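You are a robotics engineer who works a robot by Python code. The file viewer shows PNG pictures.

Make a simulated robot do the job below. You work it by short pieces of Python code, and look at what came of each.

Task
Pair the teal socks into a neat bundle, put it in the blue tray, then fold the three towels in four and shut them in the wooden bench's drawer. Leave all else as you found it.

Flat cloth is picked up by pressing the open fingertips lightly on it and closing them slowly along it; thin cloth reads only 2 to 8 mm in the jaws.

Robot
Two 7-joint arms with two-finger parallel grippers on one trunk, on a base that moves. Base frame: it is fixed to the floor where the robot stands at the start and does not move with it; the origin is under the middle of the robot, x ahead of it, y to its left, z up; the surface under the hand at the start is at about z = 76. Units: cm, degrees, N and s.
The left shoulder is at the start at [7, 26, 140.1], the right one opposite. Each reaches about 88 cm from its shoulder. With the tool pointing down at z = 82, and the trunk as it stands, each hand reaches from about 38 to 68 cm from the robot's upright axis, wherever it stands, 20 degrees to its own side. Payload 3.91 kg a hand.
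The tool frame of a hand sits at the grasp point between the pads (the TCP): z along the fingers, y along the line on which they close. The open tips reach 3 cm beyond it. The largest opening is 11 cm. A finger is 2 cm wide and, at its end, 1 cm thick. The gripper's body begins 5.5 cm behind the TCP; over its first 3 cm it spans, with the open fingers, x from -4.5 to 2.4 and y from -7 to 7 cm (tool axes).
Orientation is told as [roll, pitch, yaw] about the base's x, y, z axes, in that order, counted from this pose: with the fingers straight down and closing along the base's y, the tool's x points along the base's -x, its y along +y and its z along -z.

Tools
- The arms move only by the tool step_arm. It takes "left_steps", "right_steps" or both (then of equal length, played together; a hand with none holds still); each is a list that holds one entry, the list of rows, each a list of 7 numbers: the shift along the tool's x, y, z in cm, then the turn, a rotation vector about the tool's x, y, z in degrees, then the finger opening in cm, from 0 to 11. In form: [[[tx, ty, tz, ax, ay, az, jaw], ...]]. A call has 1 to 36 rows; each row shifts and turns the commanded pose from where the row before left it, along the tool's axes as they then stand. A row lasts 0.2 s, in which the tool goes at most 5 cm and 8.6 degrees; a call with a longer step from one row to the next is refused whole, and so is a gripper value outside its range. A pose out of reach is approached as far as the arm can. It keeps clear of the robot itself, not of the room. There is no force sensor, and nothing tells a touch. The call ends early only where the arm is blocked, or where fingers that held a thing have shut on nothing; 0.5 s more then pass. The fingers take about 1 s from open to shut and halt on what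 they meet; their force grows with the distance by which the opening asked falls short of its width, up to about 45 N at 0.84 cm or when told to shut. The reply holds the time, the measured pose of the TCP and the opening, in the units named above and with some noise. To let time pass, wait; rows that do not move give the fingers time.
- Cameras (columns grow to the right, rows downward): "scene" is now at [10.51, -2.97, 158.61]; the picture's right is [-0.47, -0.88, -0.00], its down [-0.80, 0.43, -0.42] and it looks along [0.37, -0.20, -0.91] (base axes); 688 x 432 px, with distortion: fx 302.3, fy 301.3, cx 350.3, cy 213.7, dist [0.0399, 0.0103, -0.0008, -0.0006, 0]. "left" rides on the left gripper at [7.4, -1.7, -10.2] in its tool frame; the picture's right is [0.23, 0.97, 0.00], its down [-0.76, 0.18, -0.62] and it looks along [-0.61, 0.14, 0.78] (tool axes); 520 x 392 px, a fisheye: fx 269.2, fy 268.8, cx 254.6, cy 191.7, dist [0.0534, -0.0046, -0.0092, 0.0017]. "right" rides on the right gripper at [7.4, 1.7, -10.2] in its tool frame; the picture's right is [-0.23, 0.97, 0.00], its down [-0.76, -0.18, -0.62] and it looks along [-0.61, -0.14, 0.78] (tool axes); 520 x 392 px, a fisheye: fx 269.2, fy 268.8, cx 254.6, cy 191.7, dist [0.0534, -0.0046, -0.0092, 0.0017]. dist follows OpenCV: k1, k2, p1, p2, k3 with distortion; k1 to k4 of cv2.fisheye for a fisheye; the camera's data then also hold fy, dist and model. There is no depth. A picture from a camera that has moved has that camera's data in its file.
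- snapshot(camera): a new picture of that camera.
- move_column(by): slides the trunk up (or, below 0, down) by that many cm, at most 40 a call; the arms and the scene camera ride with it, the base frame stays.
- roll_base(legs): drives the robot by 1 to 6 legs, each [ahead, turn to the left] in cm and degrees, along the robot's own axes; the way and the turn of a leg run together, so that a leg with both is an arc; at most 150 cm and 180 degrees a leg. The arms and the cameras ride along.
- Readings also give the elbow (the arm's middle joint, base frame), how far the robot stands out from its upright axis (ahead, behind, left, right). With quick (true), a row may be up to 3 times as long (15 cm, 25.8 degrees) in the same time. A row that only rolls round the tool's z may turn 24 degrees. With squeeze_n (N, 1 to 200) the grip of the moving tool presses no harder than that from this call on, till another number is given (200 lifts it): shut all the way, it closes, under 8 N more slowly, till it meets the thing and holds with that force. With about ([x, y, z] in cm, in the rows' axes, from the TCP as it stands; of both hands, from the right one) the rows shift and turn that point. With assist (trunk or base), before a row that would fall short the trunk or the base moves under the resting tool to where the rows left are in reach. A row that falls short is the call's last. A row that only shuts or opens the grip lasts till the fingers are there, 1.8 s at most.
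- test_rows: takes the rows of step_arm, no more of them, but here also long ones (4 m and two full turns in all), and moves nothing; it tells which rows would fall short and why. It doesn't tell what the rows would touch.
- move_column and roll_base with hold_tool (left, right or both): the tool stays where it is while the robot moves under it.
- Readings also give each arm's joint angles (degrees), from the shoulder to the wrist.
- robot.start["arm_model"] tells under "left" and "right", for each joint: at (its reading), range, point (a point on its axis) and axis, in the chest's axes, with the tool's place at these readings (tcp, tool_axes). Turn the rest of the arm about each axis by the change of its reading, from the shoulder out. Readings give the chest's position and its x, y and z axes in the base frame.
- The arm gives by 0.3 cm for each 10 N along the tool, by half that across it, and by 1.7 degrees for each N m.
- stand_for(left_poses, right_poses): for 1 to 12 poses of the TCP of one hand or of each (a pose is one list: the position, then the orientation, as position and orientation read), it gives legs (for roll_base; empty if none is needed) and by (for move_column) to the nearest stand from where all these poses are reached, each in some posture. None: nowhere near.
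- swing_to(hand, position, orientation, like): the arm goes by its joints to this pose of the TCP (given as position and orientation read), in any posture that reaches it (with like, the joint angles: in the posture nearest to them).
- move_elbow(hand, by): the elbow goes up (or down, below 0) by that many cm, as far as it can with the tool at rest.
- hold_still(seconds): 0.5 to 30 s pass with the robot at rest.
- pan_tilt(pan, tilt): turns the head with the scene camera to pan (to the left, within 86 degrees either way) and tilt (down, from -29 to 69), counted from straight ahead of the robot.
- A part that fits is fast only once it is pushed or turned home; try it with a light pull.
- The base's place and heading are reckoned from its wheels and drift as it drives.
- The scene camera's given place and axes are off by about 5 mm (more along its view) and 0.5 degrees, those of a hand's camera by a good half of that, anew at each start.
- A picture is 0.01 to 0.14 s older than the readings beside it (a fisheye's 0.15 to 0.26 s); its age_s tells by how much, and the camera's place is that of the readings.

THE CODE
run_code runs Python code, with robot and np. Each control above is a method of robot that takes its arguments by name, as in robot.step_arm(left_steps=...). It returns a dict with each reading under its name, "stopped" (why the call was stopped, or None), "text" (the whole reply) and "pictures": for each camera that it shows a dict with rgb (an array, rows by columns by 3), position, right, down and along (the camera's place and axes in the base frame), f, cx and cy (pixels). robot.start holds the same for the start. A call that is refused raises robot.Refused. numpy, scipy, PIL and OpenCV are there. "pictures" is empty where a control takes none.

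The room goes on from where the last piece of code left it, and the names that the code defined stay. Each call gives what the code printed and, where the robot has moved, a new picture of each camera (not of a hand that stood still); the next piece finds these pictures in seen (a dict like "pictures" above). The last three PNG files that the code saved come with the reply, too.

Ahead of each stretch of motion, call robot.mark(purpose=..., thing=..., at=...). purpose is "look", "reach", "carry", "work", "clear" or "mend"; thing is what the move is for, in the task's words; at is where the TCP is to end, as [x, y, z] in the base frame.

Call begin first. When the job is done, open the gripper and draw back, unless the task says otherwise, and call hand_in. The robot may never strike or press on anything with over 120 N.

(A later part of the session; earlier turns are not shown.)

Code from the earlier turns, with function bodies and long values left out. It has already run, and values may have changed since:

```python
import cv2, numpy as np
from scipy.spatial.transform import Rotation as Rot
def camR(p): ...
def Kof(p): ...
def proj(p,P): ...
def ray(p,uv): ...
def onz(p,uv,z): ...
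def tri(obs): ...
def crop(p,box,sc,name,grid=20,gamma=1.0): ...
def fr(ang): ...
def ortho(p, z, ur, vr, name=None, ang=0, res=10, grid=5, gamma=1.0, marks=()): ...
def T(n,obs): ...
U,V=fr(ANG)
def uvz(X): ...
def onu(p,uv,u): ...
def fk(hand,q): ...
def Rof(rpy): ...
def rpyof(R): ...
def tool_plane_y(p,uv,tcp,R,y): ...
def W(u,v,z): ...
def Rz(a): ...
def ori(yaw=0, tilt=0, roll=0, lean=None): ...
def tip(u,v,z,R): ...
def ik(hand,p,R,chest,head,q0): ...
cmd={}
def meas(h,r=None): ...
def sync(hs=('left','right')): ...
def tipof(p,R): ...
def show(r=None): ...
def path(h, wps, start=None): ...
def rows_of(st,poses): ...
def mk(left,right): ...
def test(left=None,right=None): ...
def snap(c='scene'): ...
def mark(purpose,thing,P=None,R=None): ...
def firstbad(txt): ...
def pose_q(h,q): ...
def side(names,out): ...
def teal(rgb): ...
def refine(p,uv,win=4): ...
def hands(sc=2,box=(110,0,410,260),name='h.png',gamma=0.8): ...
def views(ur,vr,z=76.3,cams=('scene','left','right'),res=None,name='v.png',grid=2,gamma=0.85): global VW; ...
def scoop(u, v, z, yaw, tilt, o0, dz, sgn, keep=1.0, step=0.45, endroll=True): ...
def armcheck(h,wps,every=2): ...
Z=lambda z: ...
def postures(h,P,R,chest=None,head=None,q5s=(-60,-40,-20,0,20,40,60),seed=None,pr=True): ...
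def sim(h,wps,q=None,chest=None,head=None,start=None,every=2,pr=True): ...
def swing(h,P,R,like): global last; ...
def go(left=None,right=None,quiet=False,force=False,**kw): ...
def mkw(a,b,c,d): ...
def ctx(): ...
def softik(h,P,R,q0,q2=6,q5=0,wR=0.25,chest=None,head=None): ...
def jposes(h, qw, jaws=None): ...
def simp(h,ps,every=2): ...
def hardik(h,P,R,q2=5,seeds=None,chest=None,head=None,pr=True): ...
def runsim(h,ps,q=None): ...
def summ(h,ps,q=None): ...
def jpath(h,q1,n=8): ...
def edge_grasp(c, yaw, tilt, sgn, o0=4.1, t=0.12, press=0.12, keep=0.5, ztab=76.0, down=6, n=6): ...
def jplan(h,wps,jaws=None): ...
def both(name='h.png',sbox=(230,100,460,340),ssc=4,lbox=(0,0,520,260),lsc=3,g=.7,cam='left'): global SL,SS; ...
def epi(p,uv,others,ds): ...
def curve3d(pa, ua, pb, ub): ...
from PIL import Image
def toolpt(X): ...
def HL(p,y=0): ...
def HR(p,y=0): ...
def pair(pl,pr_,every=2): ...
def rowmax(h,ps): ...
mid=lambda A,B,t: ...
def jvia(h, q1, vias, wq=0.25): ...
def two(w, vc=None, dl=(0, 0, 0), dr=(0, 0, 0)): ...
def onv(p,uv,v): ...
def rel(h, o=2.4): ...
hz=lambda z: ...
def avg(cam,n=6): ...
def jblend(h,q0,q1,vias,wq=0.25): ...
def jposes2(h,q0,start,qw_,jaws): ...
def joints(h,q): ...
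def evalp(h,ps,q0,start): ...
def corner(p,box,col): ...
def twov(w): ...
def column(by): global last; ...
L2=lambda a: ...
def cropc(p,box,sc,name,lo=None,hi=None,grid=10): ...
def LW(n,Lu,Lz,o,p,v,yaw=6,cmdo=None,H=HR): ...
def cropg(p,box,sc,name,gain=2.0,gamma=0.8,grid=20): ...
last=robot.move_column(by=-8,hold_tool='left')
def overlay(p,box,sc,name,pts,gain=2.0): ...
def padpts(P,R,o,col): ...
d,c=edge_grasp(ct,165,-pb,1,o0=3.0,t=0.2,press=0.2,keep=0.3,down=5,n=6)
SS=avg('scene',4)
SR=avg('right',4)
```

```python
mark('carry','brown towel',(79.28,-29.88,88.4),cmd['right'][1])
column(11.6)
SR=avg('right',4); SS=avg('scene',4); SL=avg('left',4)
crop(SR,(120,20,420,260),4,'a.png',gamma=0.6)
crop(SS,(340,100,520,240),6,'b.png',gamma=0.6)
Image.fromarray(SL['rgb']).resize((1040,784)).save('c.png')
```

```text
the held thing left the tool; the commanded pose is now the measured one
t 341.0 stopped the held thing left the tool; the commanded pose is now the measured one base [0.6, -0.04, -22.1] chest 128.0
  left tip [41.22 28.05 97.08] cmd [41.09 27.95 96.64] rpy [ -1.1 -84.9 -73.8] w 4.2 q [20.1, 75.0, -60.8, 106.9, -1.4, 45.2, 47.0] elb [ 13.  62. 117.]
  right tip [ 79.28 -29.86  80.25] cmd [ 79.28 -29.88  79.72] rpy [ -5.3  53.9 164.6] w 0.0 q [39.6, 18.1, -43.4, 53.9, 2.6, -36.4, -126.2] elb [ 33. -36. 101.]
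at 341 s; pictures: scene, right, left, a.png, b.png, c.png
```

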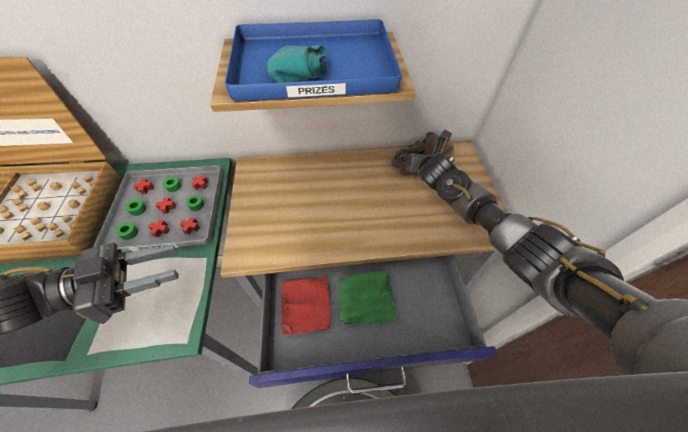

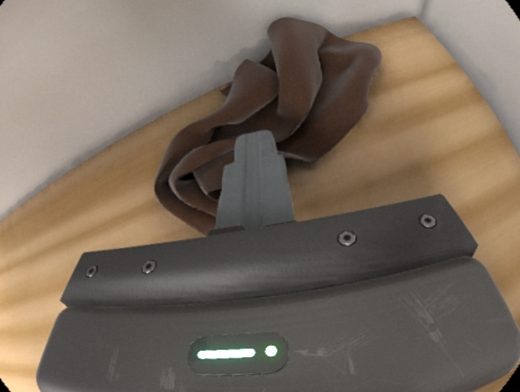

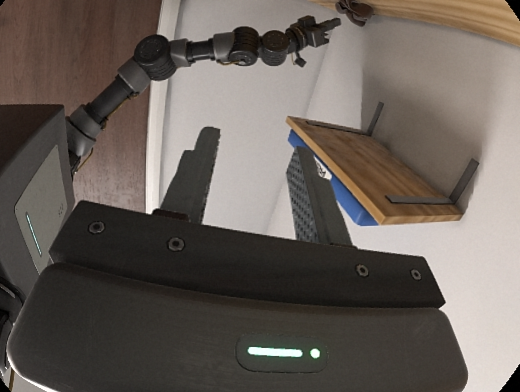

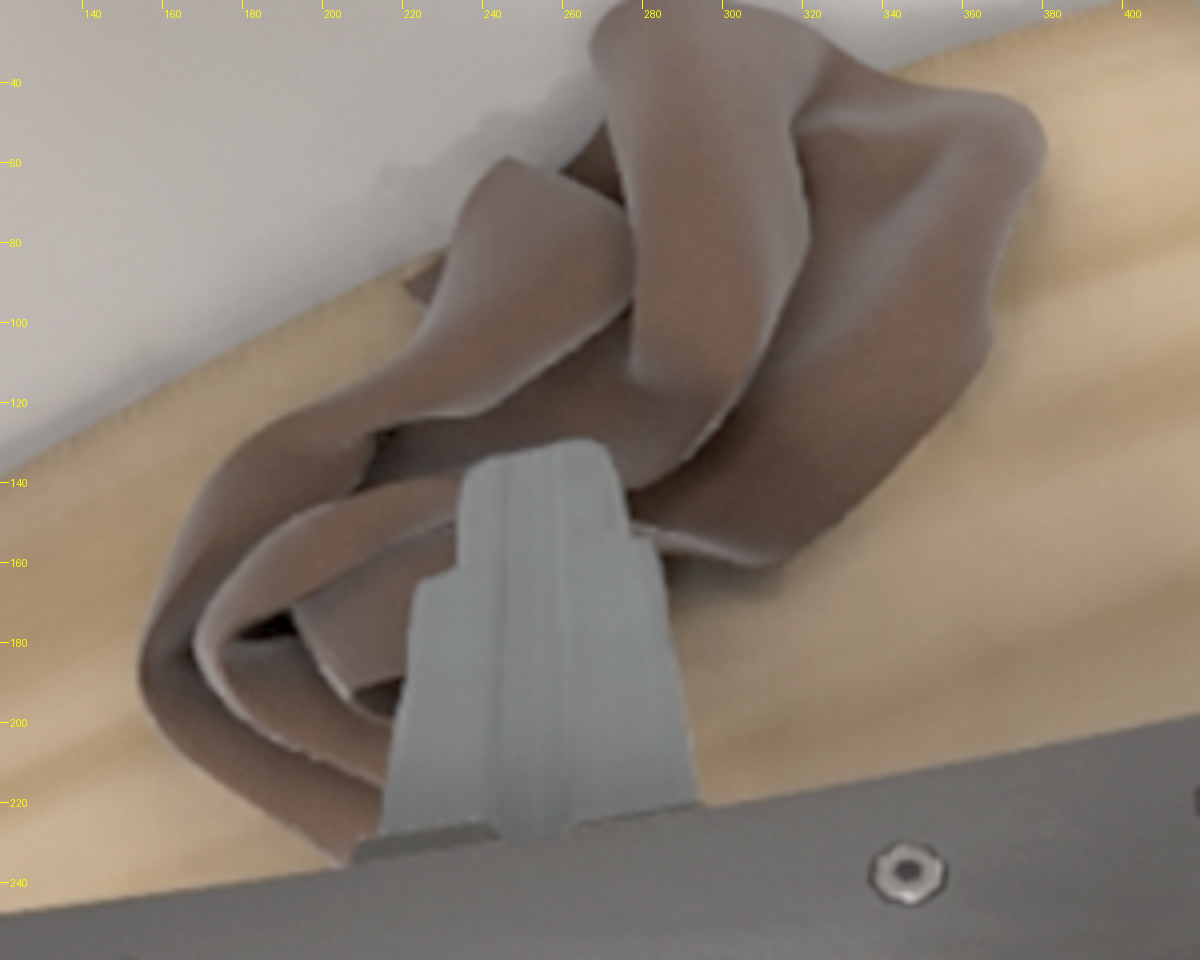

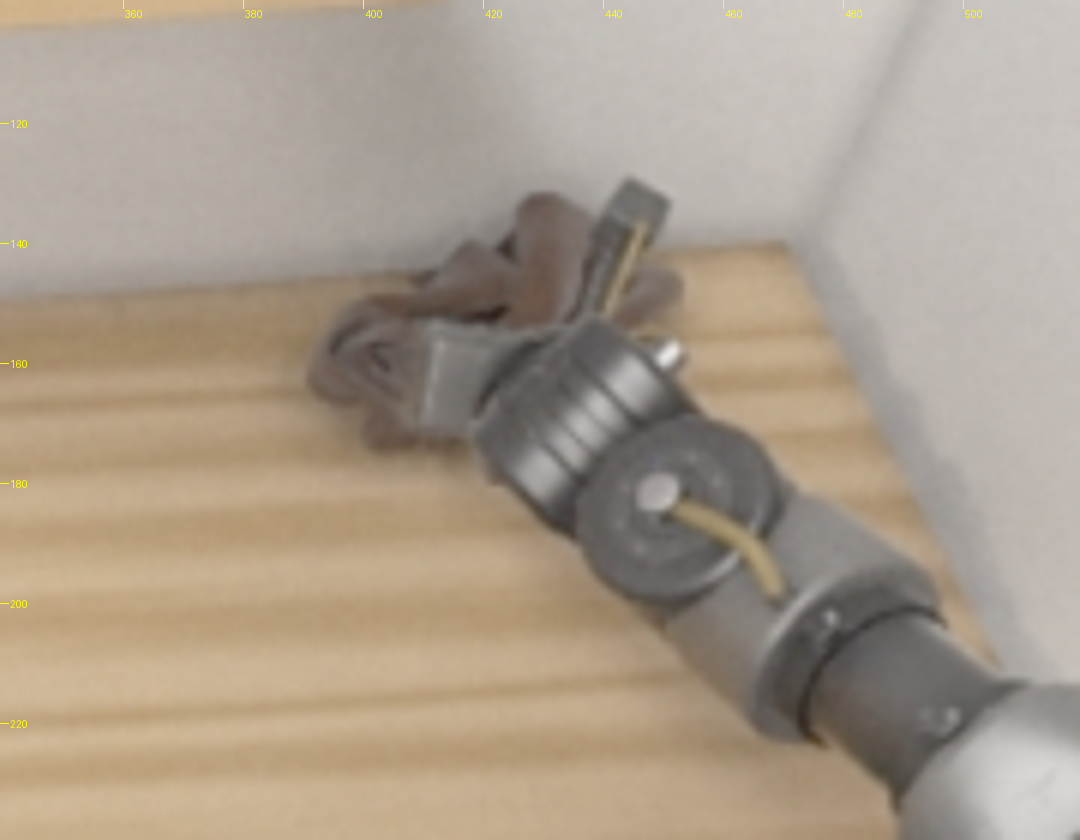

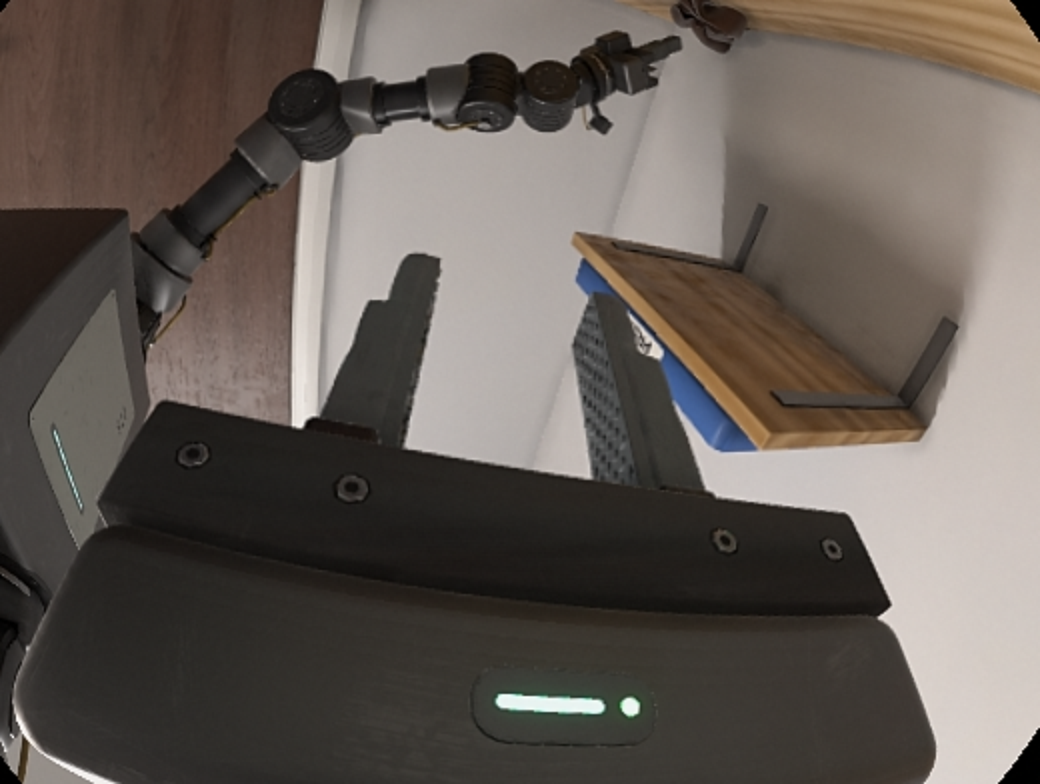

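```python
sync(); show()
mark('mend','brown towel',(79.28,-29.86,80.25),cmd['right'][1])
r=go(right=[(1,None,None,4.4)])
SR=avg('right',6)
crop(SR,(140,70,380,270),5,'a.png',gamma=0.55)
```

```text
t 341.0 stopped the held thing left the tool; the commanded pose is now the measured one base [0.6, -0.04, -22.1] chest 128.0
  left tip [41.22 28.05 97.08] cmd [41.22 28.05 97.08] rpy [ -1.1 -84.9 -73.8] w 4.2 q [20.1, 75.0, -60.8, 106.9, -1.4, 45.2, 47.0] elb [ 13.  62. 117.]
  right tip [ 79.28 -29.86  80.25] cmd [ 79.28 -29.86  80.25] rpy [ -5.3  53.9 164.6] w 0.0 q [39.6, 18.1, -43.4, 53.9, 2.6, -36.4, -126.2] elb [ 33. -36. 101.]
t 342.1 stopped None base [0.61, -0.04, -22.1] chest 128.03
  left tip [41.08 27.96 97.22] cmd [41.22 28.05 97.08] rpy [ -0.3 -84.9 -74.7] w 4.2 q [20.0, 75.0, -60.7, 107.0, -1.5, 45.3, 47.0] elb [ 13.  62. 117.]
  right tip [ 79.19 -29.88  80.33] cmd [ 79.28 -29.86  80.25] rpy [ -5.4  53.9 164.6] w 4.4 q [39.7, 18.0, -43.5, 53.9, 2.6, -36.4, -126.2] elb [ 33. -36. 101.]
at 342 s; pictures: scene, right, a.png
```

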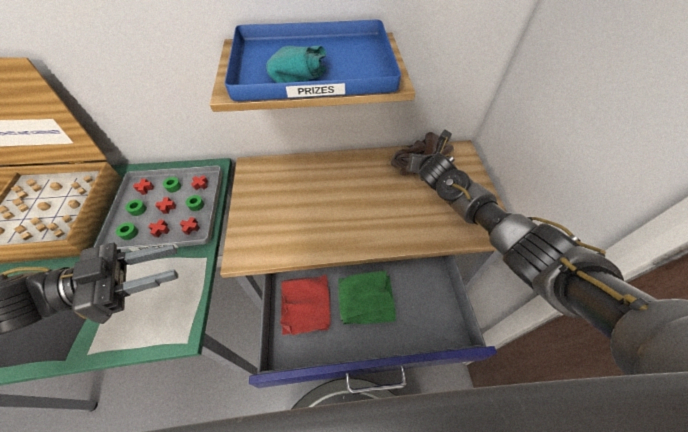

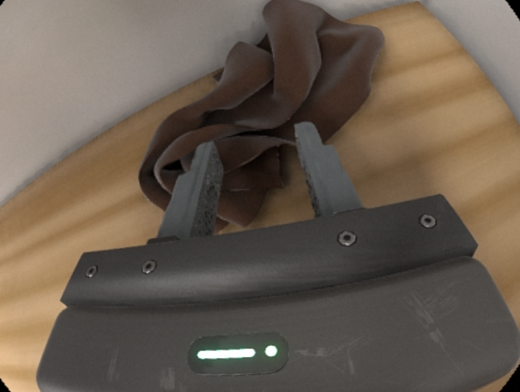

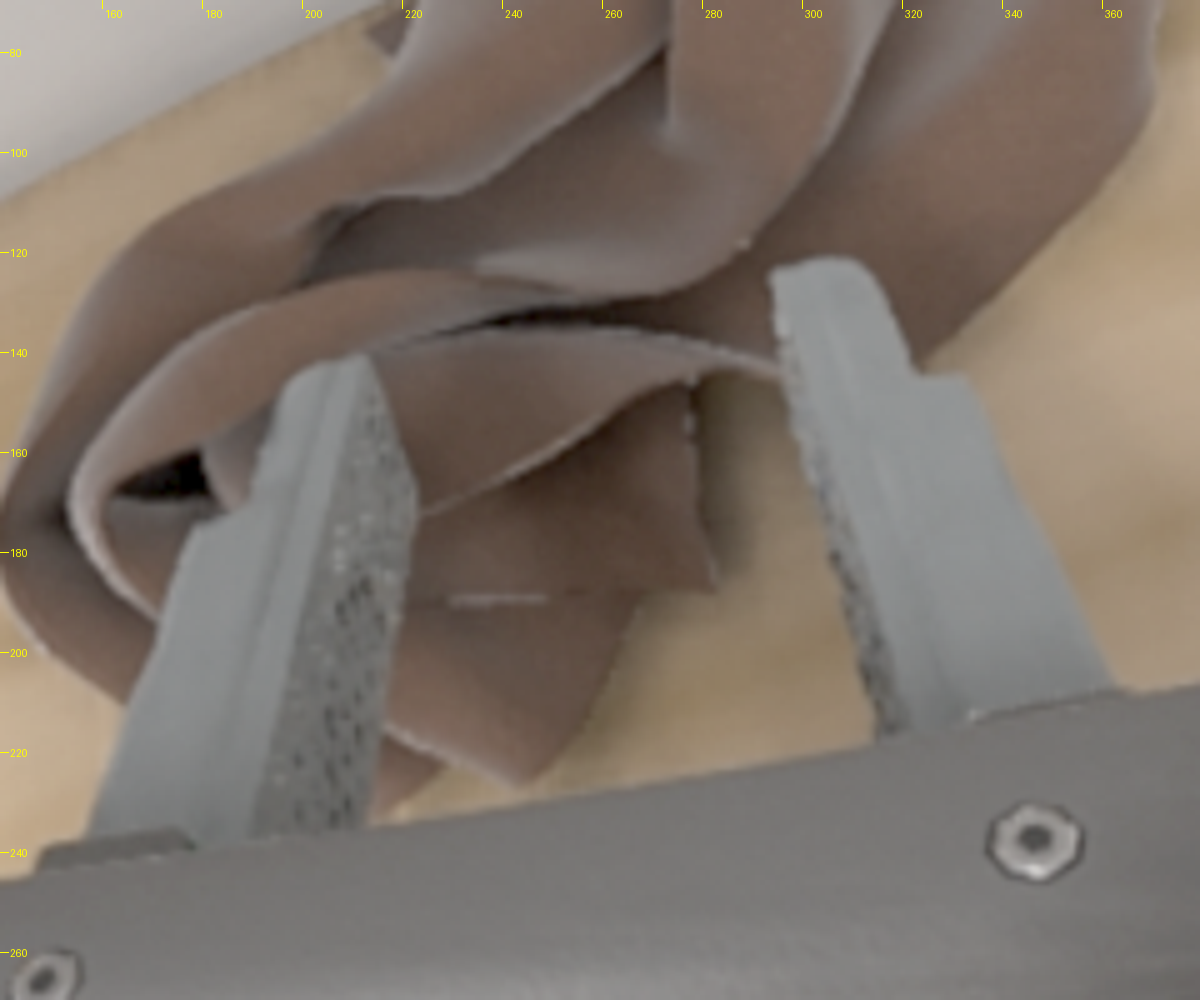

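```python
SR4=SR
for z in (76.2,76.8,77.4):
    print(z,[np.round(uvz(onz(SR4,[px],z)[0]),2) for px in [(282.5,187),(278,146),(267,190),(245,227),(223,190)]])
print([np.round(uvz(onz(SR4,[px],78)[0]),2) for px in [(223,172),(250,160),(278,143)]])
Rzt=lambda a:Rot.from_euler('z',a,degrees=True).as_matrix()
for tl in (54,50,46,42,38):
  for yw in (165,175):
    R=ori(yw,-tl,0)@Rzt(22)
    ps=path('right',[(8,(79.6,-30.6,77.4),R,3.0)])
    o,J,a,b=evalp('right',ps,None,cmd['right'])
    print(tl,yw,np.round(o[-1],1),np.round(J[-1,3:6],0).tolist())
print({k:last[k] for k in last if 'out' in k})
```

```text
76.2 [array([ 77.81, -30.48,  76.2 ]), array([ 80.81, -31.26,  76.2 ]), array([ 78.03, -29.4 ,  76.2 ]), array([ 76.14, -27.1 ,  76.2 ]), array([ 79.27, -26.4 ,  76.2 ])]
76.8 [array([ 77.63, -30.5 ,  76.8 ]), array([ 80.53, -31.26,  76.8 ]), array([ 77.84, -29.46,  76.8 ]), array([ 76.01, -27.24,  76.8 ]), array([ 79.04, -26.56,  76.8 ])]
77.4 [array([ 77.45, -30.52,  77.4 ]), array([ 80.25, -31.25,  77.4 ]), array([ 77.65, -29.52,  77.4 ]), array([ 75.89, -27.37,  77.4 ]), array([ 78.8 , -26.72,  77.4 ])]
[array([ 79.76, -27.24,  78.  ]), array([ 79.8 , -29.21,  78.  ]), array([ 80.17, -31.32,  78.  ])]
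54 165 [  40.1   10.2  -37.    40.9   10.9  -31.5 -116.1    0.    33.7  -30.9  100.9   62.4  -26.    90.3   79.6  -30.6   77.4] [[34.0, -31.0, 101.0], [55.0, -27.0, 92.0], [62.0, -26.0, 90.0]]
54 175 [  39.3   14.4  -35.5   43.8    0.4  -26.1 -117.5    0.    33.   -33.7  100.9   61.9  -29.1   90.3   79.6  -30.6   77.4] [[33.0, -34.0, 101.0], [55.0, -31.0, 92.0], [62.0, -29.0, 90.0]]
50 165 [  41.4   10.3  -35.    40.8    6.4  -35.2 -115.9    0.    34.3  -31.   101.6   63.3  -26.3   91.5   79.6  -30.6   77.4] [[34.0, -31.0, 102.0], [56.0, -27.0, 93.0], [63.0, -26.0, 92.0]]
50 175 [  40.8   14.2  -33.7   43.1   -4.   -29.8 -117.4    0.    33.7  -33.6  101.6   62.8  -29.1   91.5   79.6  -30.6   77.4] [[34.0, -34.0, 102.0], [56.0, -31.0, 94.0], [63.0, -29.0, 92.0]]
46 165 [  43.    10.   -32.7   39.6    2.   -38.3 -115.7    0.    35.1  -31.   102.4   64.3  -26.5   92.7   79.6  -30.6   77.4] [[35.0, -31.0, 102.0], [57.0, -28.0, 94.0], [64.0, -27.0, 93.0]]
46 175 [  42.7   13.6  -31.7   41.3   -8.2  -33.  -117.4    0.    34.7  -33.4  102.5   63.8  -29.2   92.7   79.6  -30.6   77.4] [[35.0, -33.0, 103.0], [57.0, -31.0, 95.0], [64.0, -29.0, 93.0]]
42 165 [  45.1    9.4  -30.4   37.1   -2.1  -40.8 -115.8    0.    36.1  -30.7  103.4   65.4  -26.8   93.7   79.6  -30.6   77.4] [[36.0, -31.0, 103.0], [58.0, -28.0, 96.0], [65.0, -27.0, 94.0]]
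42 175 [  45.    12.8  -29.7   38.3  -12.1  -35.7 -117.8    0.    35.8  -32.9  103.6   64.9  -29.3   93.7   79.6  -30.6   77.4] [[36.0, -33.0, 104.0], [58.0, -32.0, 96.0], [65.0, -29.0, 94.0]]
38 165 [  47.8    8.6  -28.    33.    -5.9  -42.6 -116.2    0.    37.3  -30.3  104.8   66.5  -27.1   94.7   79.6  -30.6   77.4] [[37.0, -30.0, 105.0], [59.0, -29.0, 97.0], [67.0, -27.0, 95.0]]
38 175 [  47.9   11.6  -27.7   33.7  -15.4  -37.7 -118.7    0.    37.1  -32.3  105.    66.1  -29.4   94.7   79.6  -30.6   77.4] [[37.0, -32.0, 105.0], [59.0, -32.0, 97.0], [66.0, -29.0, 95.0]]
{"right joints allow a turn about the tool's z of": [190.0, -150.0], 'stands out': [80.0, 28.0, 69.0, 44.0]}
at 342 s; pictures: none, as the robot has not moved
```

```python
for tl in (34,30,26,22,18):
  for yw in (165,172):
    R=ori(yw,-tl,0)@Rzt(10)
    ps=path('right',[(8,(78.1,-30.3,79.0),R,3.6),(4,(78.1,-30.3,76.5),R,3.6)])
    o,J,a,b=evalp('right',ps,None,cmd['right'])
    t=robot.test_rows(right_steps=[rows_of(cmd['right'],ps)])['text']
    print(tl,yw,np.round(o[-1,:8],1),np.round(J[-1,3:6],0).tolist(),t[:150])
```

```text
34 165 [  47.8    9.9  -29.8   34.3  -12.   -45.7 -122.3    0. ] [[37.0, -31.0, 105.0], [59.0, -30.0, 97.0], [66.0, -27.0, 95.0]] every row is in reach
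34 172 [  48.    11.8  -29.9   34.6  -18.   -42.1 -124.3    0. ] [[37.0, -32.0, 105.0], [59.0, -31.0, 97.0], [66.0, -29.0, 95.0]] every row is in reach
30 165 [  51.6    8.1  -27.    26.8  -14.5  -45.8 -124.3    0. ] [[39.0, -30.0, 107.0], [61.0, -30.0, 98.0], [67.0, -27.0, 96.0]] every row is in reach
30 172 [  51.9    9.9  -27.4   26.8  -20.1  -42.6 -126.9    0. ] [[39.0, -31.0, 107.0], [61.0, -31.0, 99.0], [67.0, -29.0, 96.0]] every row is in reach
26 165 [  58.     4.   -18.4   11.4   -9.4  -43.1 -136.8    0. ] [[41.0, -28.0, 111.0], [62.0, -29.0, 99.0], [69.0, -28.0, 96.0]] every row is in reach
26 172 [  58.     5.8  -19.4   12.   -15.5  -41.2 -138.9    0. ] [[41.0, -29.0, 110.0], [62.0, -31.0, 100.0], [69.0, -29.0, 96.0]] every row is in reach
22 165 [  58.8    2.2   -6.1   10.4    0.1  -47.3 -152.7    0.8] [[41.0, -27.0, 111.0], [62.0, -28.0, 100.0], [69.0, -28.0, 97.0]] right hand would fall short: row 11 (row 11: the arm is stretched; short by 0.9 cm and 0.0 degrees; the last pose is in reach with the trunk moved by 
22 172 [  58.7    2.6   -1.3   10.4    0.1  -46.8 -163.2    0.7] [[41.0, -28.0, 111.0], [62.0, -29.0, 100.0], [69.0, -29.0, 97.0]] right hand would fall short: row 11 (row 11: the arm is stretched; short by 0.7 cm and 0.0 degrees; the last pose is in reach with the trunk moved by 
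18 165 [  59.5    2.3   -4.2   10.4    0.1  -51.1 -154.3    1.7] [[42.0, -27.0, 112.0], [62.0, -28.0, 101.0], [70.0, -29.0, 98.0]] right hand would fall short: row 10, 11 (row 10: the arm is stretched; short by 1.0 cm and 0.0 degrees; the last pose is in reach with the trunk moved
18 172 [  59.4    2.7   -0.6   10.4    0.1  -50.7 -163.9    1.6] [[42.0, -28.0, 111.0], [62.0, -29.0, 101.0], [70.0, -29.0, 98.0]] right hand would fall short: row 10, 11 (row 10: the arm is stretched; short by 1.0 cm and 0.0 degrees; the last pose is in reach with the trunk moved
at 342 s; pictures: scene
```

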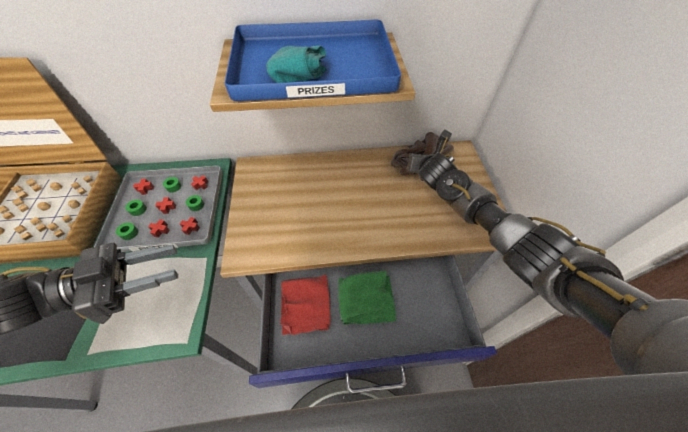

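```python
Rb=ori(167,-31,0)@Rzt(8)
mark('mend','brown towel',(78.0,-30.3,78.9),Rb)
r=go(right=[(5,(78.0,-30.3,78.9),Rb,3.6)])
robot.hold_still(seconds=0.5) if False else None
SR5=avg('right',6)
crop(SR5,(140,50,380,250),5,'a.png',gamma=0.55)
```

```text
t 343.6 stopped None base [0.61, -0.04, -22.1] chest 128.04
  left tip [41.05 27.94 97.24] cmd [41.22 28.05 97.08] rpy [ -0.  -84.9 -75. ] w 4.2 q [20.0, 75.0, -60.7, 107.0, -1.5, 45.3, 47.0] elb [ 13.  62. 117.]
  right tip [ 77.96 -30.36  78.98] cmd [ 78.  -30.3  78.9] rpy [ -5.   30.8 157.6] w 3.5 q [48.8, 12.2, -28.1, 39.0, -20.9, -51.1, -120.7] elb [ 37. -33. 106.]
at 344 s; pictures: scene, right, a.png
```

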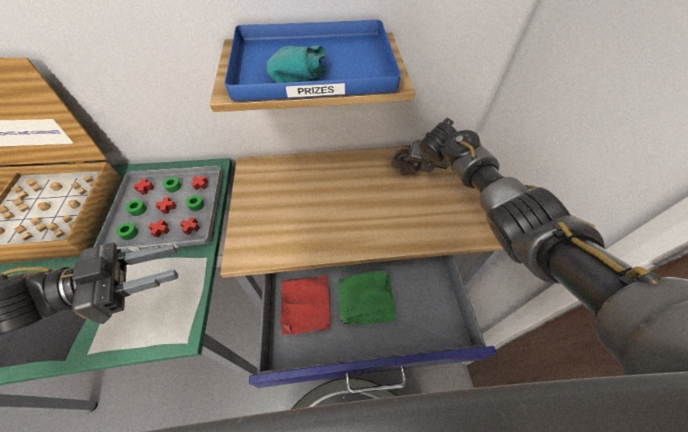

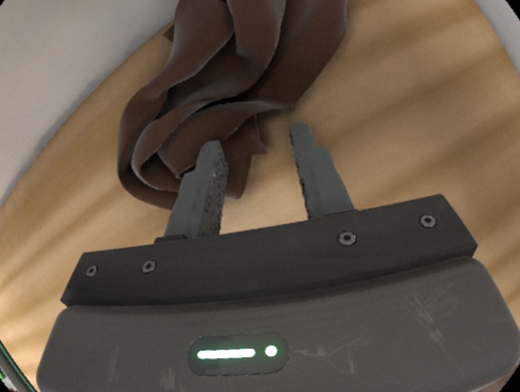

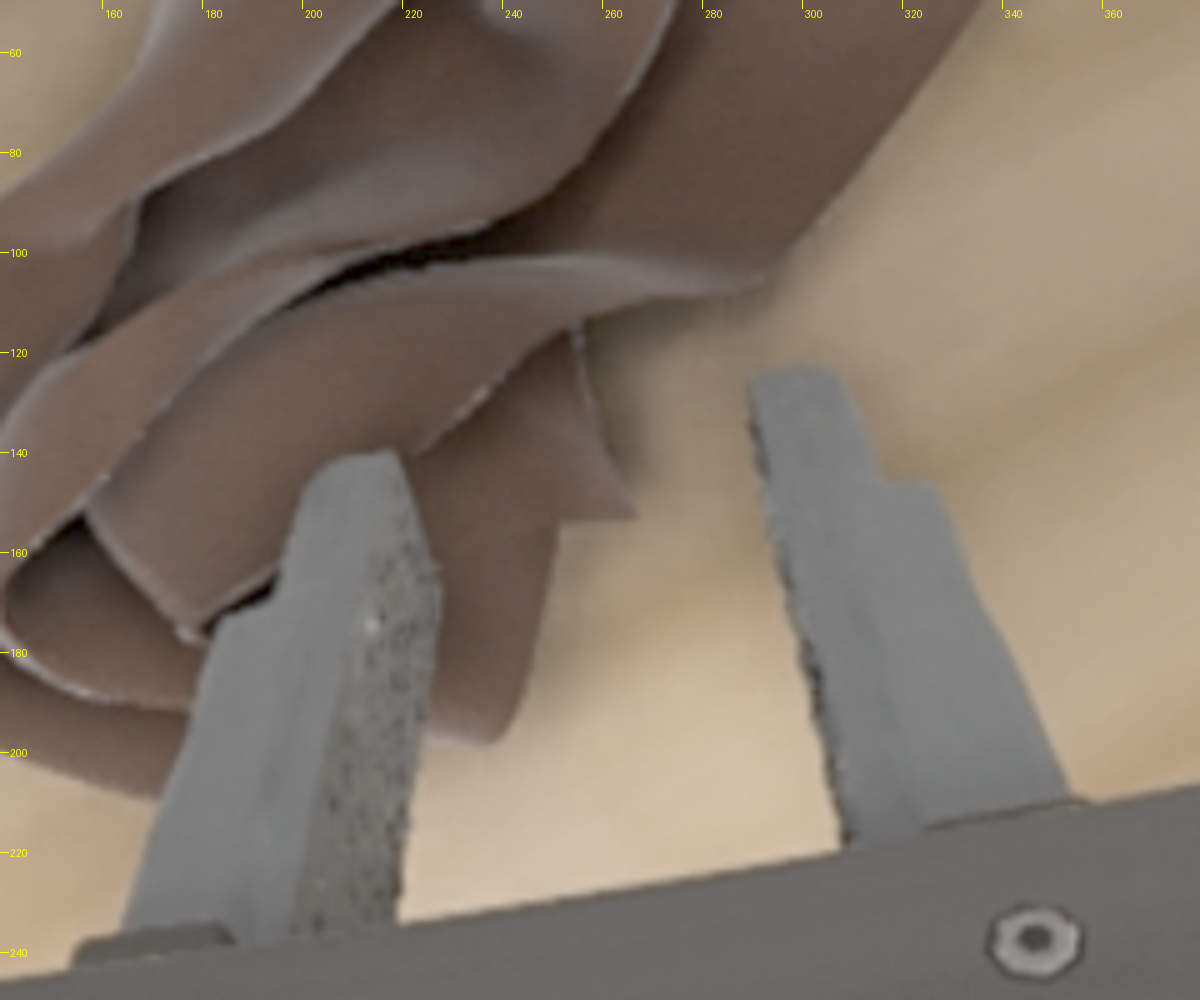

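```python
SR5=avg('right',6)
crop(SR5,(220,100,300,210),9,'a.png',gamma=0.6,grid=10)
crop(SR4,(220,130,300,240),9,'b.png',gamma=0.6,grid=10)
side(['a.png','b.png'],'c.png')
X=T('corner',[(SR4,(282.8,187.3)),(SR5,(266.5,152.5))])
X=T('pleat tip',[(SR4,(245,227)),(SR5,(239,198))])
X=T('cross',[(SR4,(267,189)),(SR5,(251,153.5))])
X=T('side',[(SR4,(278,146)),(SR5,(255,115))])
```

```text
corner [ 60.58 -57.42  76.49] uv 77.68 -30.55 [0.05, 0.05]
pleat tip [ 60.27 -53.78  76.51] uv 76.02 -27.28 [0.12, 0.12]
cross [ 61.51 -56.61  75.65] uv 78.24 -29.44 [0.08, 0.08]
side [ 62.3  -58.94  78.18] uv 79.84 -31.31 [0.08, 0.08]
at 344 s; pictures: c.png
```

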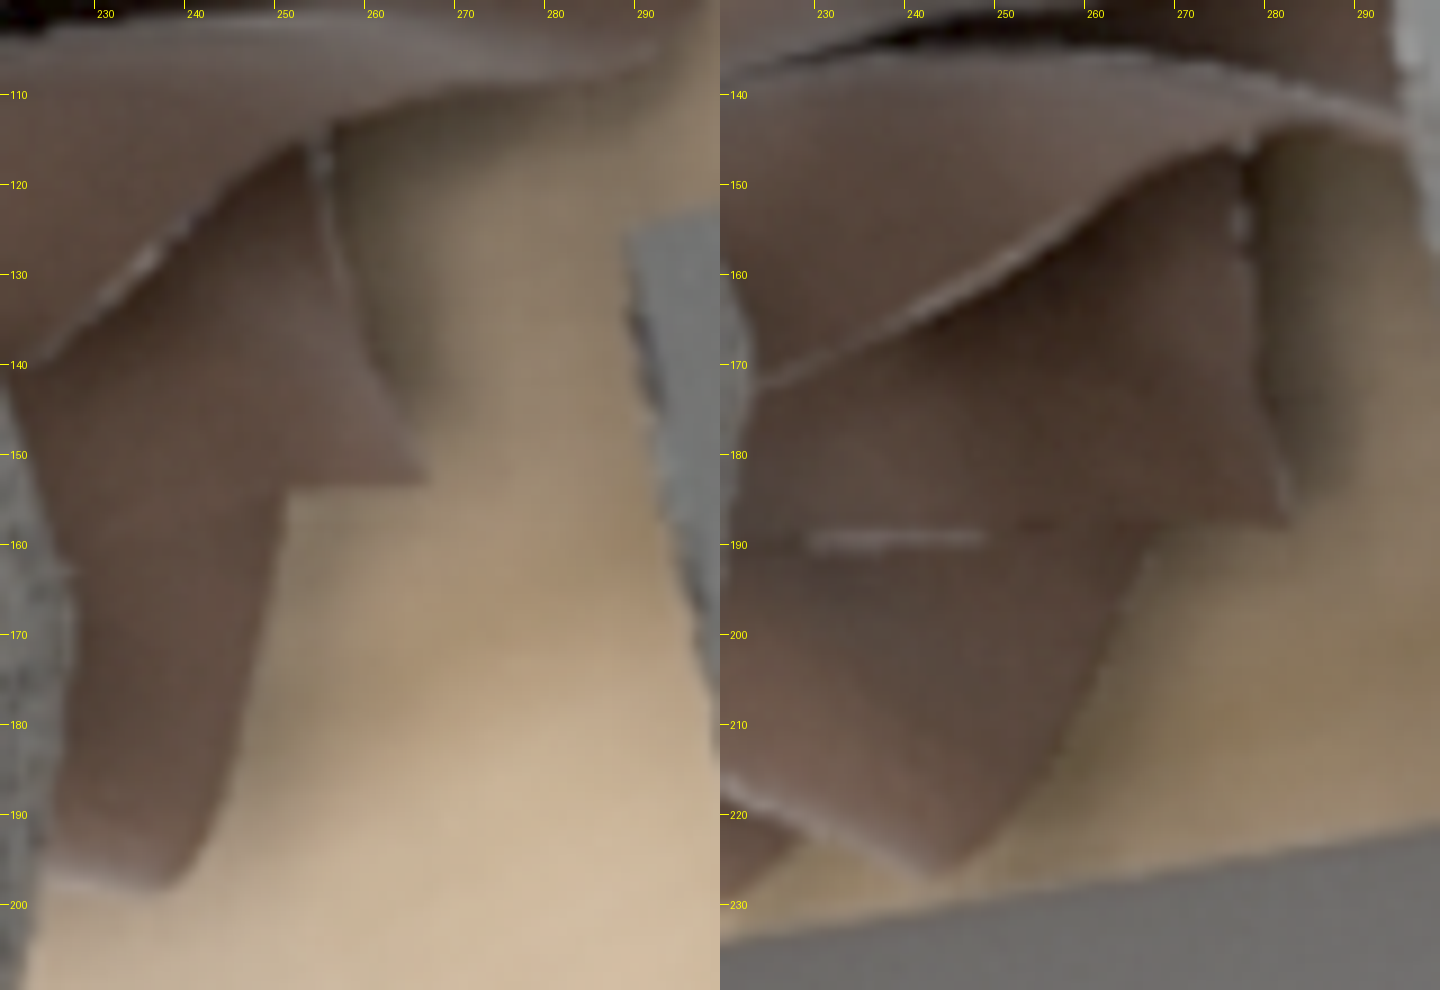

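```python
for tl in (16,12,8,4):
    R=ori(162,-tl,0)
    ps=path('right',[(6,(78.2,-30.0,78.5),R,3.6),(4,(78.2,-30.0,76.2),R,3.6)])
    t=robot.test_rows(right_steps=[rows_of(cmd['right'],ps)])['text']
    print(tl,t[:400])
SL=snap('left'); Image.fromarray(SL['rgb']).resize((1040,784)).save('c.png')
```

```text
16 right hand would fall short: row 5, 8, 9 (row 5: the arm is stretched; short by 0.4 cm and 3.0 degrees; the last pose is in reach with the trunk moved by -10.0 cm; with assist the robot looks for a place from which the rows are in reach)
12 right hand would fall short: row 4, 5, 8, 9 (row 4: the arm is stretched; short by 0.2 cm and 3.0 degrees; the last pose is in reach with the trunk moved by -10.0 cm; with assist the robot looks for a place from which the rows are in reach)
8 right hand would fall short: row 4, 5, 7, 8, 9 (row 4: the arm is stretched; short by 0.4 cm and 4.0 degrees; the last pose is in reach with the trunk moved by -20.0 cm; with assist the robot looks for a place from which the rows are in reach)
4 right hand would fall short: row 4, 5, 6, 7, 8, 9 (row 4: the arm is stretched; short by 0.4 cm and 5.0 degrees; the last pose is in reach with the trunk moved by -30.0 cm; with assist the robot looks for a place from which the rows are in reach)
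at 344 s; pictures: scene, c.png
```

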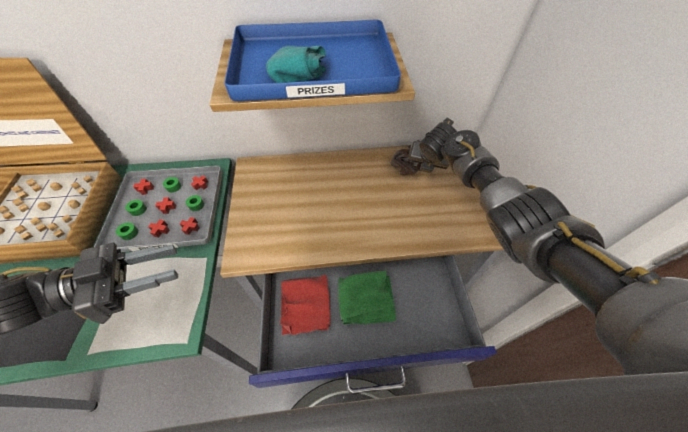

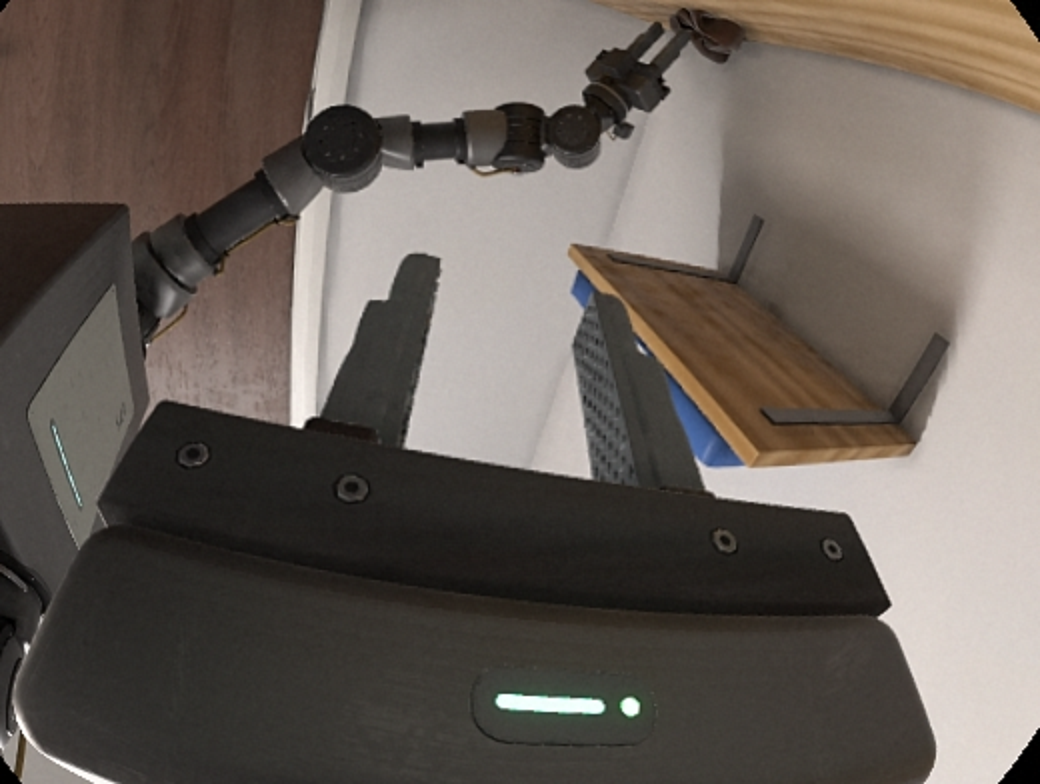

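```python
for dz in (8,10,12):
  for tl in (18,14):
    R=ori(162,-tl,0)
    ps=path('right',[(5,(78.0,-30.3,78.9+dz),Rb,3.6),(6,(78.2,-30.0,78.5+dz),R,3.6),(4,(78.2,-30.0,76.2+dz),R,3.6)])
    o,J,a,b=evalp('right',ps,None,cmd['right'])
    print(dz,tl,np.round(o[-1,:8],1),np.round(J[-1,3:6]-[0,0,dz],0).tolist())
```

```text
8 18 [  63.     6.8  -17.6   19.5  -25.3  -61.4 -132.7    0. ] [[42.0, -30.0, 106.0], [65.0, -31.0, 99.0], [72.0, -28.0, 97.0]]
8 14 [  66.4    2.1   -3.7   10.4    0.   -63.1 -162.1    0.3] [[43.0, -27.0, 108.0], [65.0, -28.0, 99.0], [73.0, -28.0, 98.0]]
10 18 [  62.     8.   -16.4   25.8  -30.   -66.2 -128.9    0. ] [[42.0, -30.0, 103.0], [65.0, -32.0, 99.0], [72.0, -28.0, 97.0]]
10 14 [  67.7    4.7  -10.5   12.1  -16.6  -65.  -145.1    0. ] [[44.0, -29.0, 107.0], [66.0, -30.0, 99.0], [73.0, -28.0, 98.0]]
12 18 [  61.6    8.5  -14.3   30.3  -33.2  -70.5 -126.8    0. ] [[42.0, -31.0, 101.0], [65.0, -32.0, 98.0], [72.0, -28.0, 97.0]]
12 14 [  66.9    6.4  -11.9   18.3  -26.2  -69.1 -135.9    0. ] [[43.0, -30.0, 104.0], [66.0, -31.0, 99.0], [73.0, -28.0, 98.0]]
at 344 s; pictures: none, as the robot has not moved
```

```python
Cb=np.array([77.68,-30.55,0]); fb=np.array([np.cos(np.radians(-20)),np.sin(np.radians(-20)),0]); lb=np.array([-fb[1],fb[0],0])
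def pb(f,lin,o,zin,zout,tl=17):
    # inner pad at lin left of the corner; heights of inner pad edge and of outer finger
    ro=np.degrees(np.arctan((zin-zout)/(o+1)))
    R=ori(160,-tl,0)@Rot.from_euler('x',0).as_matrix()
    R=Rot.from_rotvec(np.radians(ro)*(fb[0]*U+fb[1]*V)).as_matrix()@R
    return Cb+f*fb+(lin-o/2)*lb+Z(zin-o/2*np.sin(np.radians(ro))+np.sin(np.radians(tl))),R
P,R=pb(0.6,1.75,2.6,76.38,76.0); print(P,uvz(R[:,1]),uvz(R[:,2]))
mark('mend','brown towel',P,R)
last=robot.move_column(by=-10,hold_tool='both'); print(last['stopped']); show()
```

```text
[ 78.4  -30.33  76.54] [-0.34 -0.93 -0.1 ] [ 0.31 -0.01 -0.95]
None
t 345.7 stopped None base [0.61, -0.04, -22.1] chest 118.23
  left tip [41.11 27.97 97.38] cmd [41.22 28.05 97.08] rpy [  0.5 -84.9 -75.4] w 4.2 q [23.8, 84.6, -55.9, 118.7, 0.9, 41.4, 58.7] elb [ 12.  63. 113.]
  right tip [ 77.95 -30.36  79.14] cmd [ 78.  -30.3  78.9] rpy [ -5.   30.9 157.6] w 3.5 q [48.7, 13.6, -17.0, 56.8, -33.3, -69.1, -116.9] elb [ 37. -34.  96.]
at 346 s; pictures: scene
```

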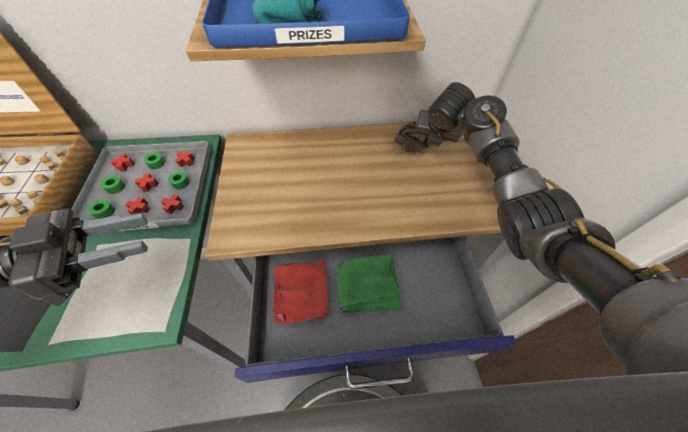

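```python
w=[(4,P-0.7*fb+Z(1.3),mid(Rb,R,0.85),2.7),(3,P+Z(0.15),R,2.6)]
r=go(right=w)
SR6=avg('right',6)
crop(SR6,(180,80,340,220),7,'a.png',gamma=0.55,grid=10)
print(proj(SR6,np.array([W(77.68,-30.55,76.49)])))
```

```text
t 347.4 stopped None base [0.61, -0.04, -22.1] chest 118.24
  left tip [41.08 27.96 97.32] cmd [41.22 28.05 97.08] rpy [ -0.  -84.9 -75. ] w 4.2 q [23.7, 84.5, -55.9, 118.6, 0.9, 41.4, 58.6] elb [ 12.  63. 113.]
  right tip [ 78.32 -30.41  76.88] cmd [ 78.4  -30.33  76.69] rpy [ -6.6  17.  158.2] w 2.6 q [61.0, 9.6, -9.5, 27.4, -34.0, -65.5, -127.0] elb [ 42. -32. 103.]
[[262.98 157.2 ]]
at 347 s; pictures: scene, right, a.png
```

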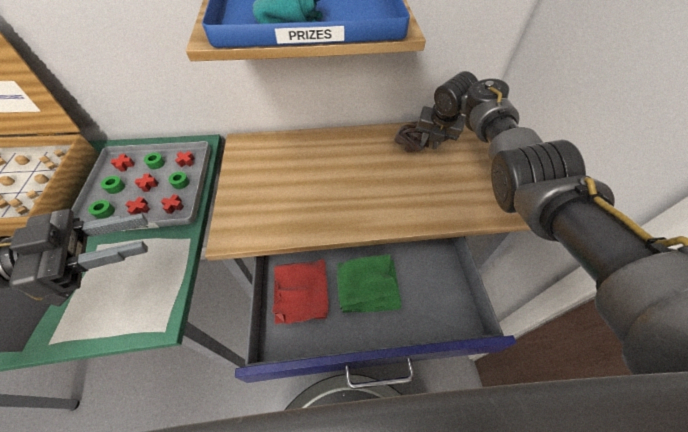

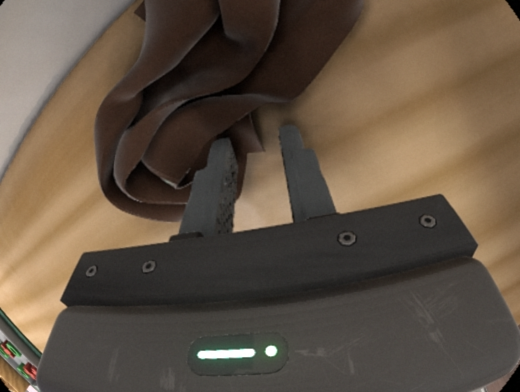

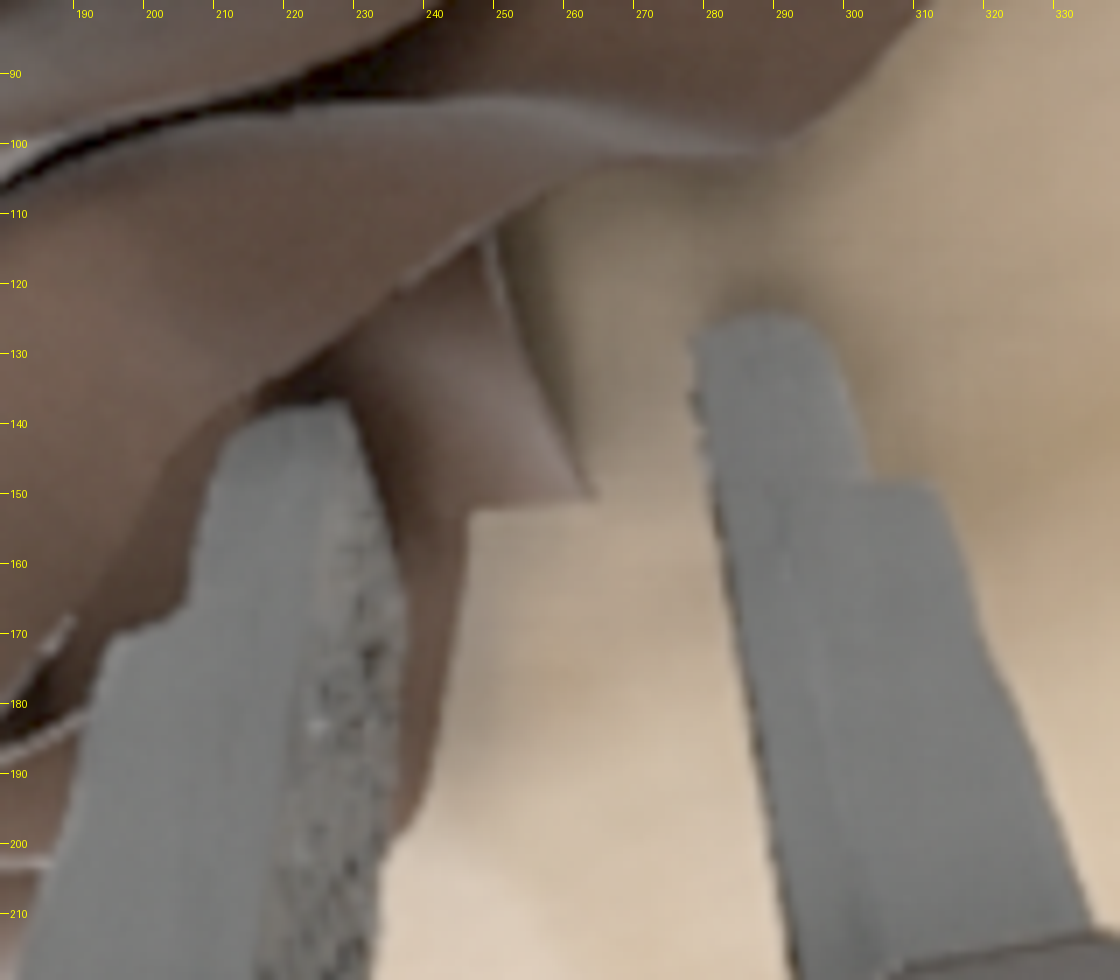

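```python
X=T('corner',[(SR4,(282.8,187.3)),(SR5,(266.5,152.5)),(SR6,(264.5,150.5))])
off=Z(-0.2)
P1,R1=pb(0.6,1.8,2.6,76.36,75.95)
P2,R2=pb(0.6,1.8,1.25,76.36,76.0)
r=go(right=[(2,P1+off,R1,2.6),(4,P2+off,R2,1.25)])
SR7=avg('right',6)
crop(SR7,(180,80,340,220),7,'a.png',gamma=0.55,grid=10)
```

```text
corner [ 60.73 -57.46  75.69] uv 77.83 -30.53 [0.12, 0.13, 0.11]
t 349.0 stopped None base [0.61, -0.04, -22.1] chest 118.23
  left tip [41.08 27.96 97.31] cmd [41.22 28.05 97.08] rpy [ -0.  -84.9 -75. ] w 4.2 q [23.7, 84.5, -55.9, 118.6, 0.9, 41.4, 58.6] elb [ 12.  63. 113.]
  right tip [ 78.54 -29.73  76.51] cmd [ 78.65 -29.65  76.35] rpy [ -9.3  16.8 157.4] w 1.23 q [61.0, 9.3, -8.0, 26.1, -34.1, -63.5, -127.4] elb [ 42. -32. 103.]
at 349 s; pictures: scene, right, a.png
```

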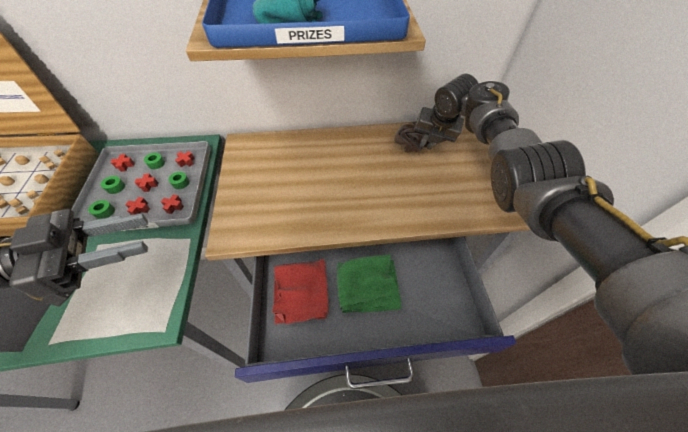

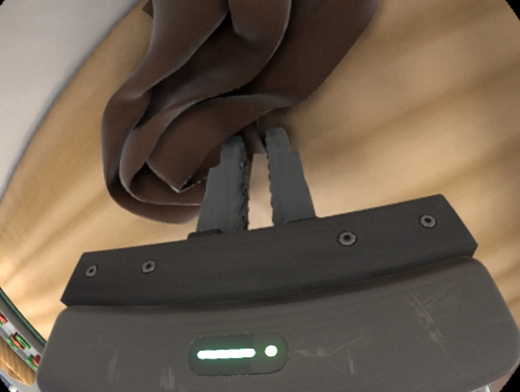

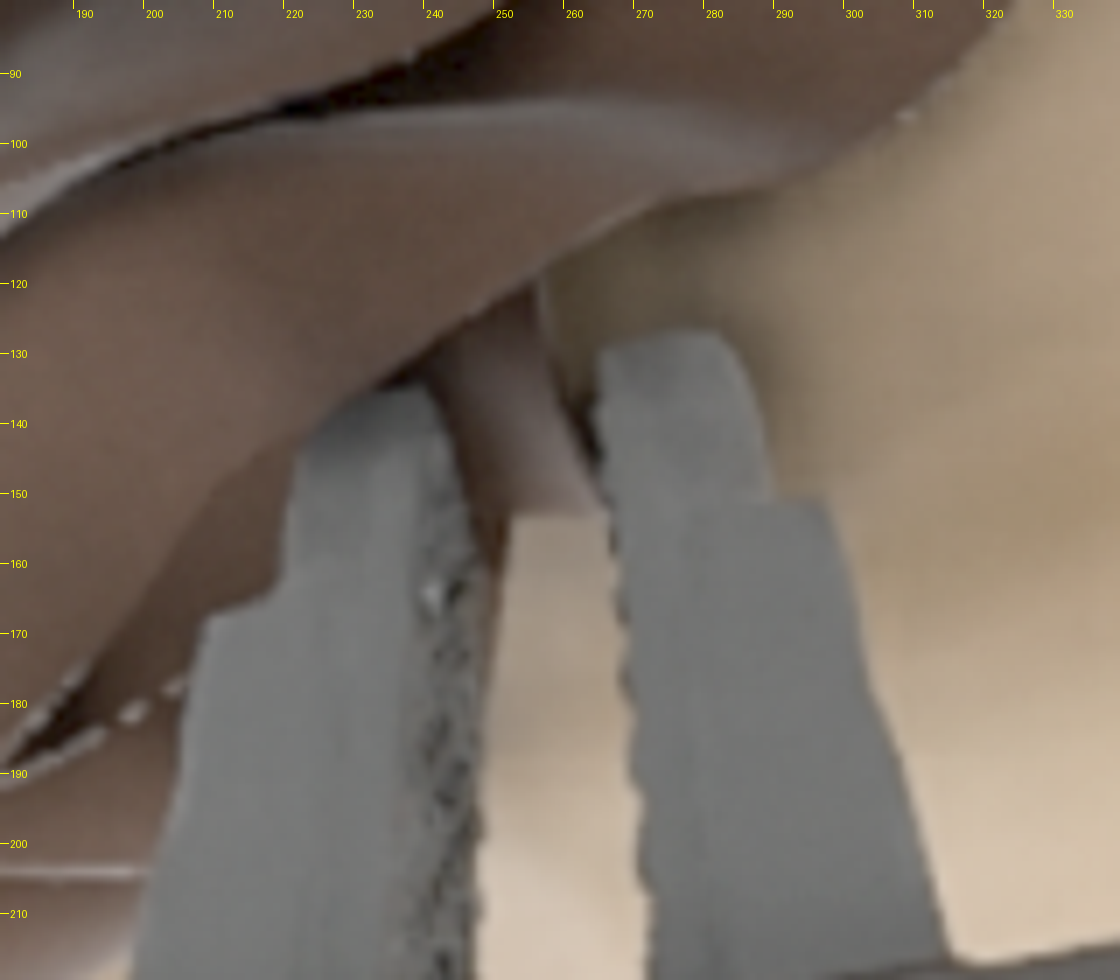

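```python
for S,px in ((SR6,[(246.5,153),(264.5,150.5)]),(SR7,[(252.5,153.5),(266,153)])):
    print(np.round(uvz(onz(S,px,76.3)),2).tolist())
P3,R3=pb(0.6,1.8,1.25,76.12,76.0)
P4,R4=pb(0.6,1.6,0.3,76.15,76.1)
r=go(right=[(2,P3+off,R3,1.25),(4,P4+off,R4,0.0),(1,None,None,0.0)])
SR8=avg('right',6)
crop(SR8,(180,80,340,220),7,'a.png',gamma=0.55,grid=10)
```

```text
[[78.36, -29.78, 76.3], [77.95, -30.79, 76.3]]
[[78.41, -29.49, 76.3], [78.05, -30.2, 76.3]]
t 350.5 stopped None base [0.61, -0.04, -22.2] chest 118.23
  left tip [41.04 27.92 97.29] cmd [41.22 28.05 97.08] rpy [  0.1 -84.9 -75.1] w 4.2 q [23.7, 84.5, -55.9, 118.7, 0.9, 41.4, 58.5] elb [ 12.  63. 113.]
  right tip [ 78.64 -29.51  76.49] cmd [ 78.74 -29.39  76.24] rpy [ -2.6  17.2 159.3] w 0.2 q [63.5, 7.3, -14.2, 22.0, -28.2, -64.6, -129.7] elb [ 43. -30. 104.]
at 351 s; pictures: scene, right, a.png
```

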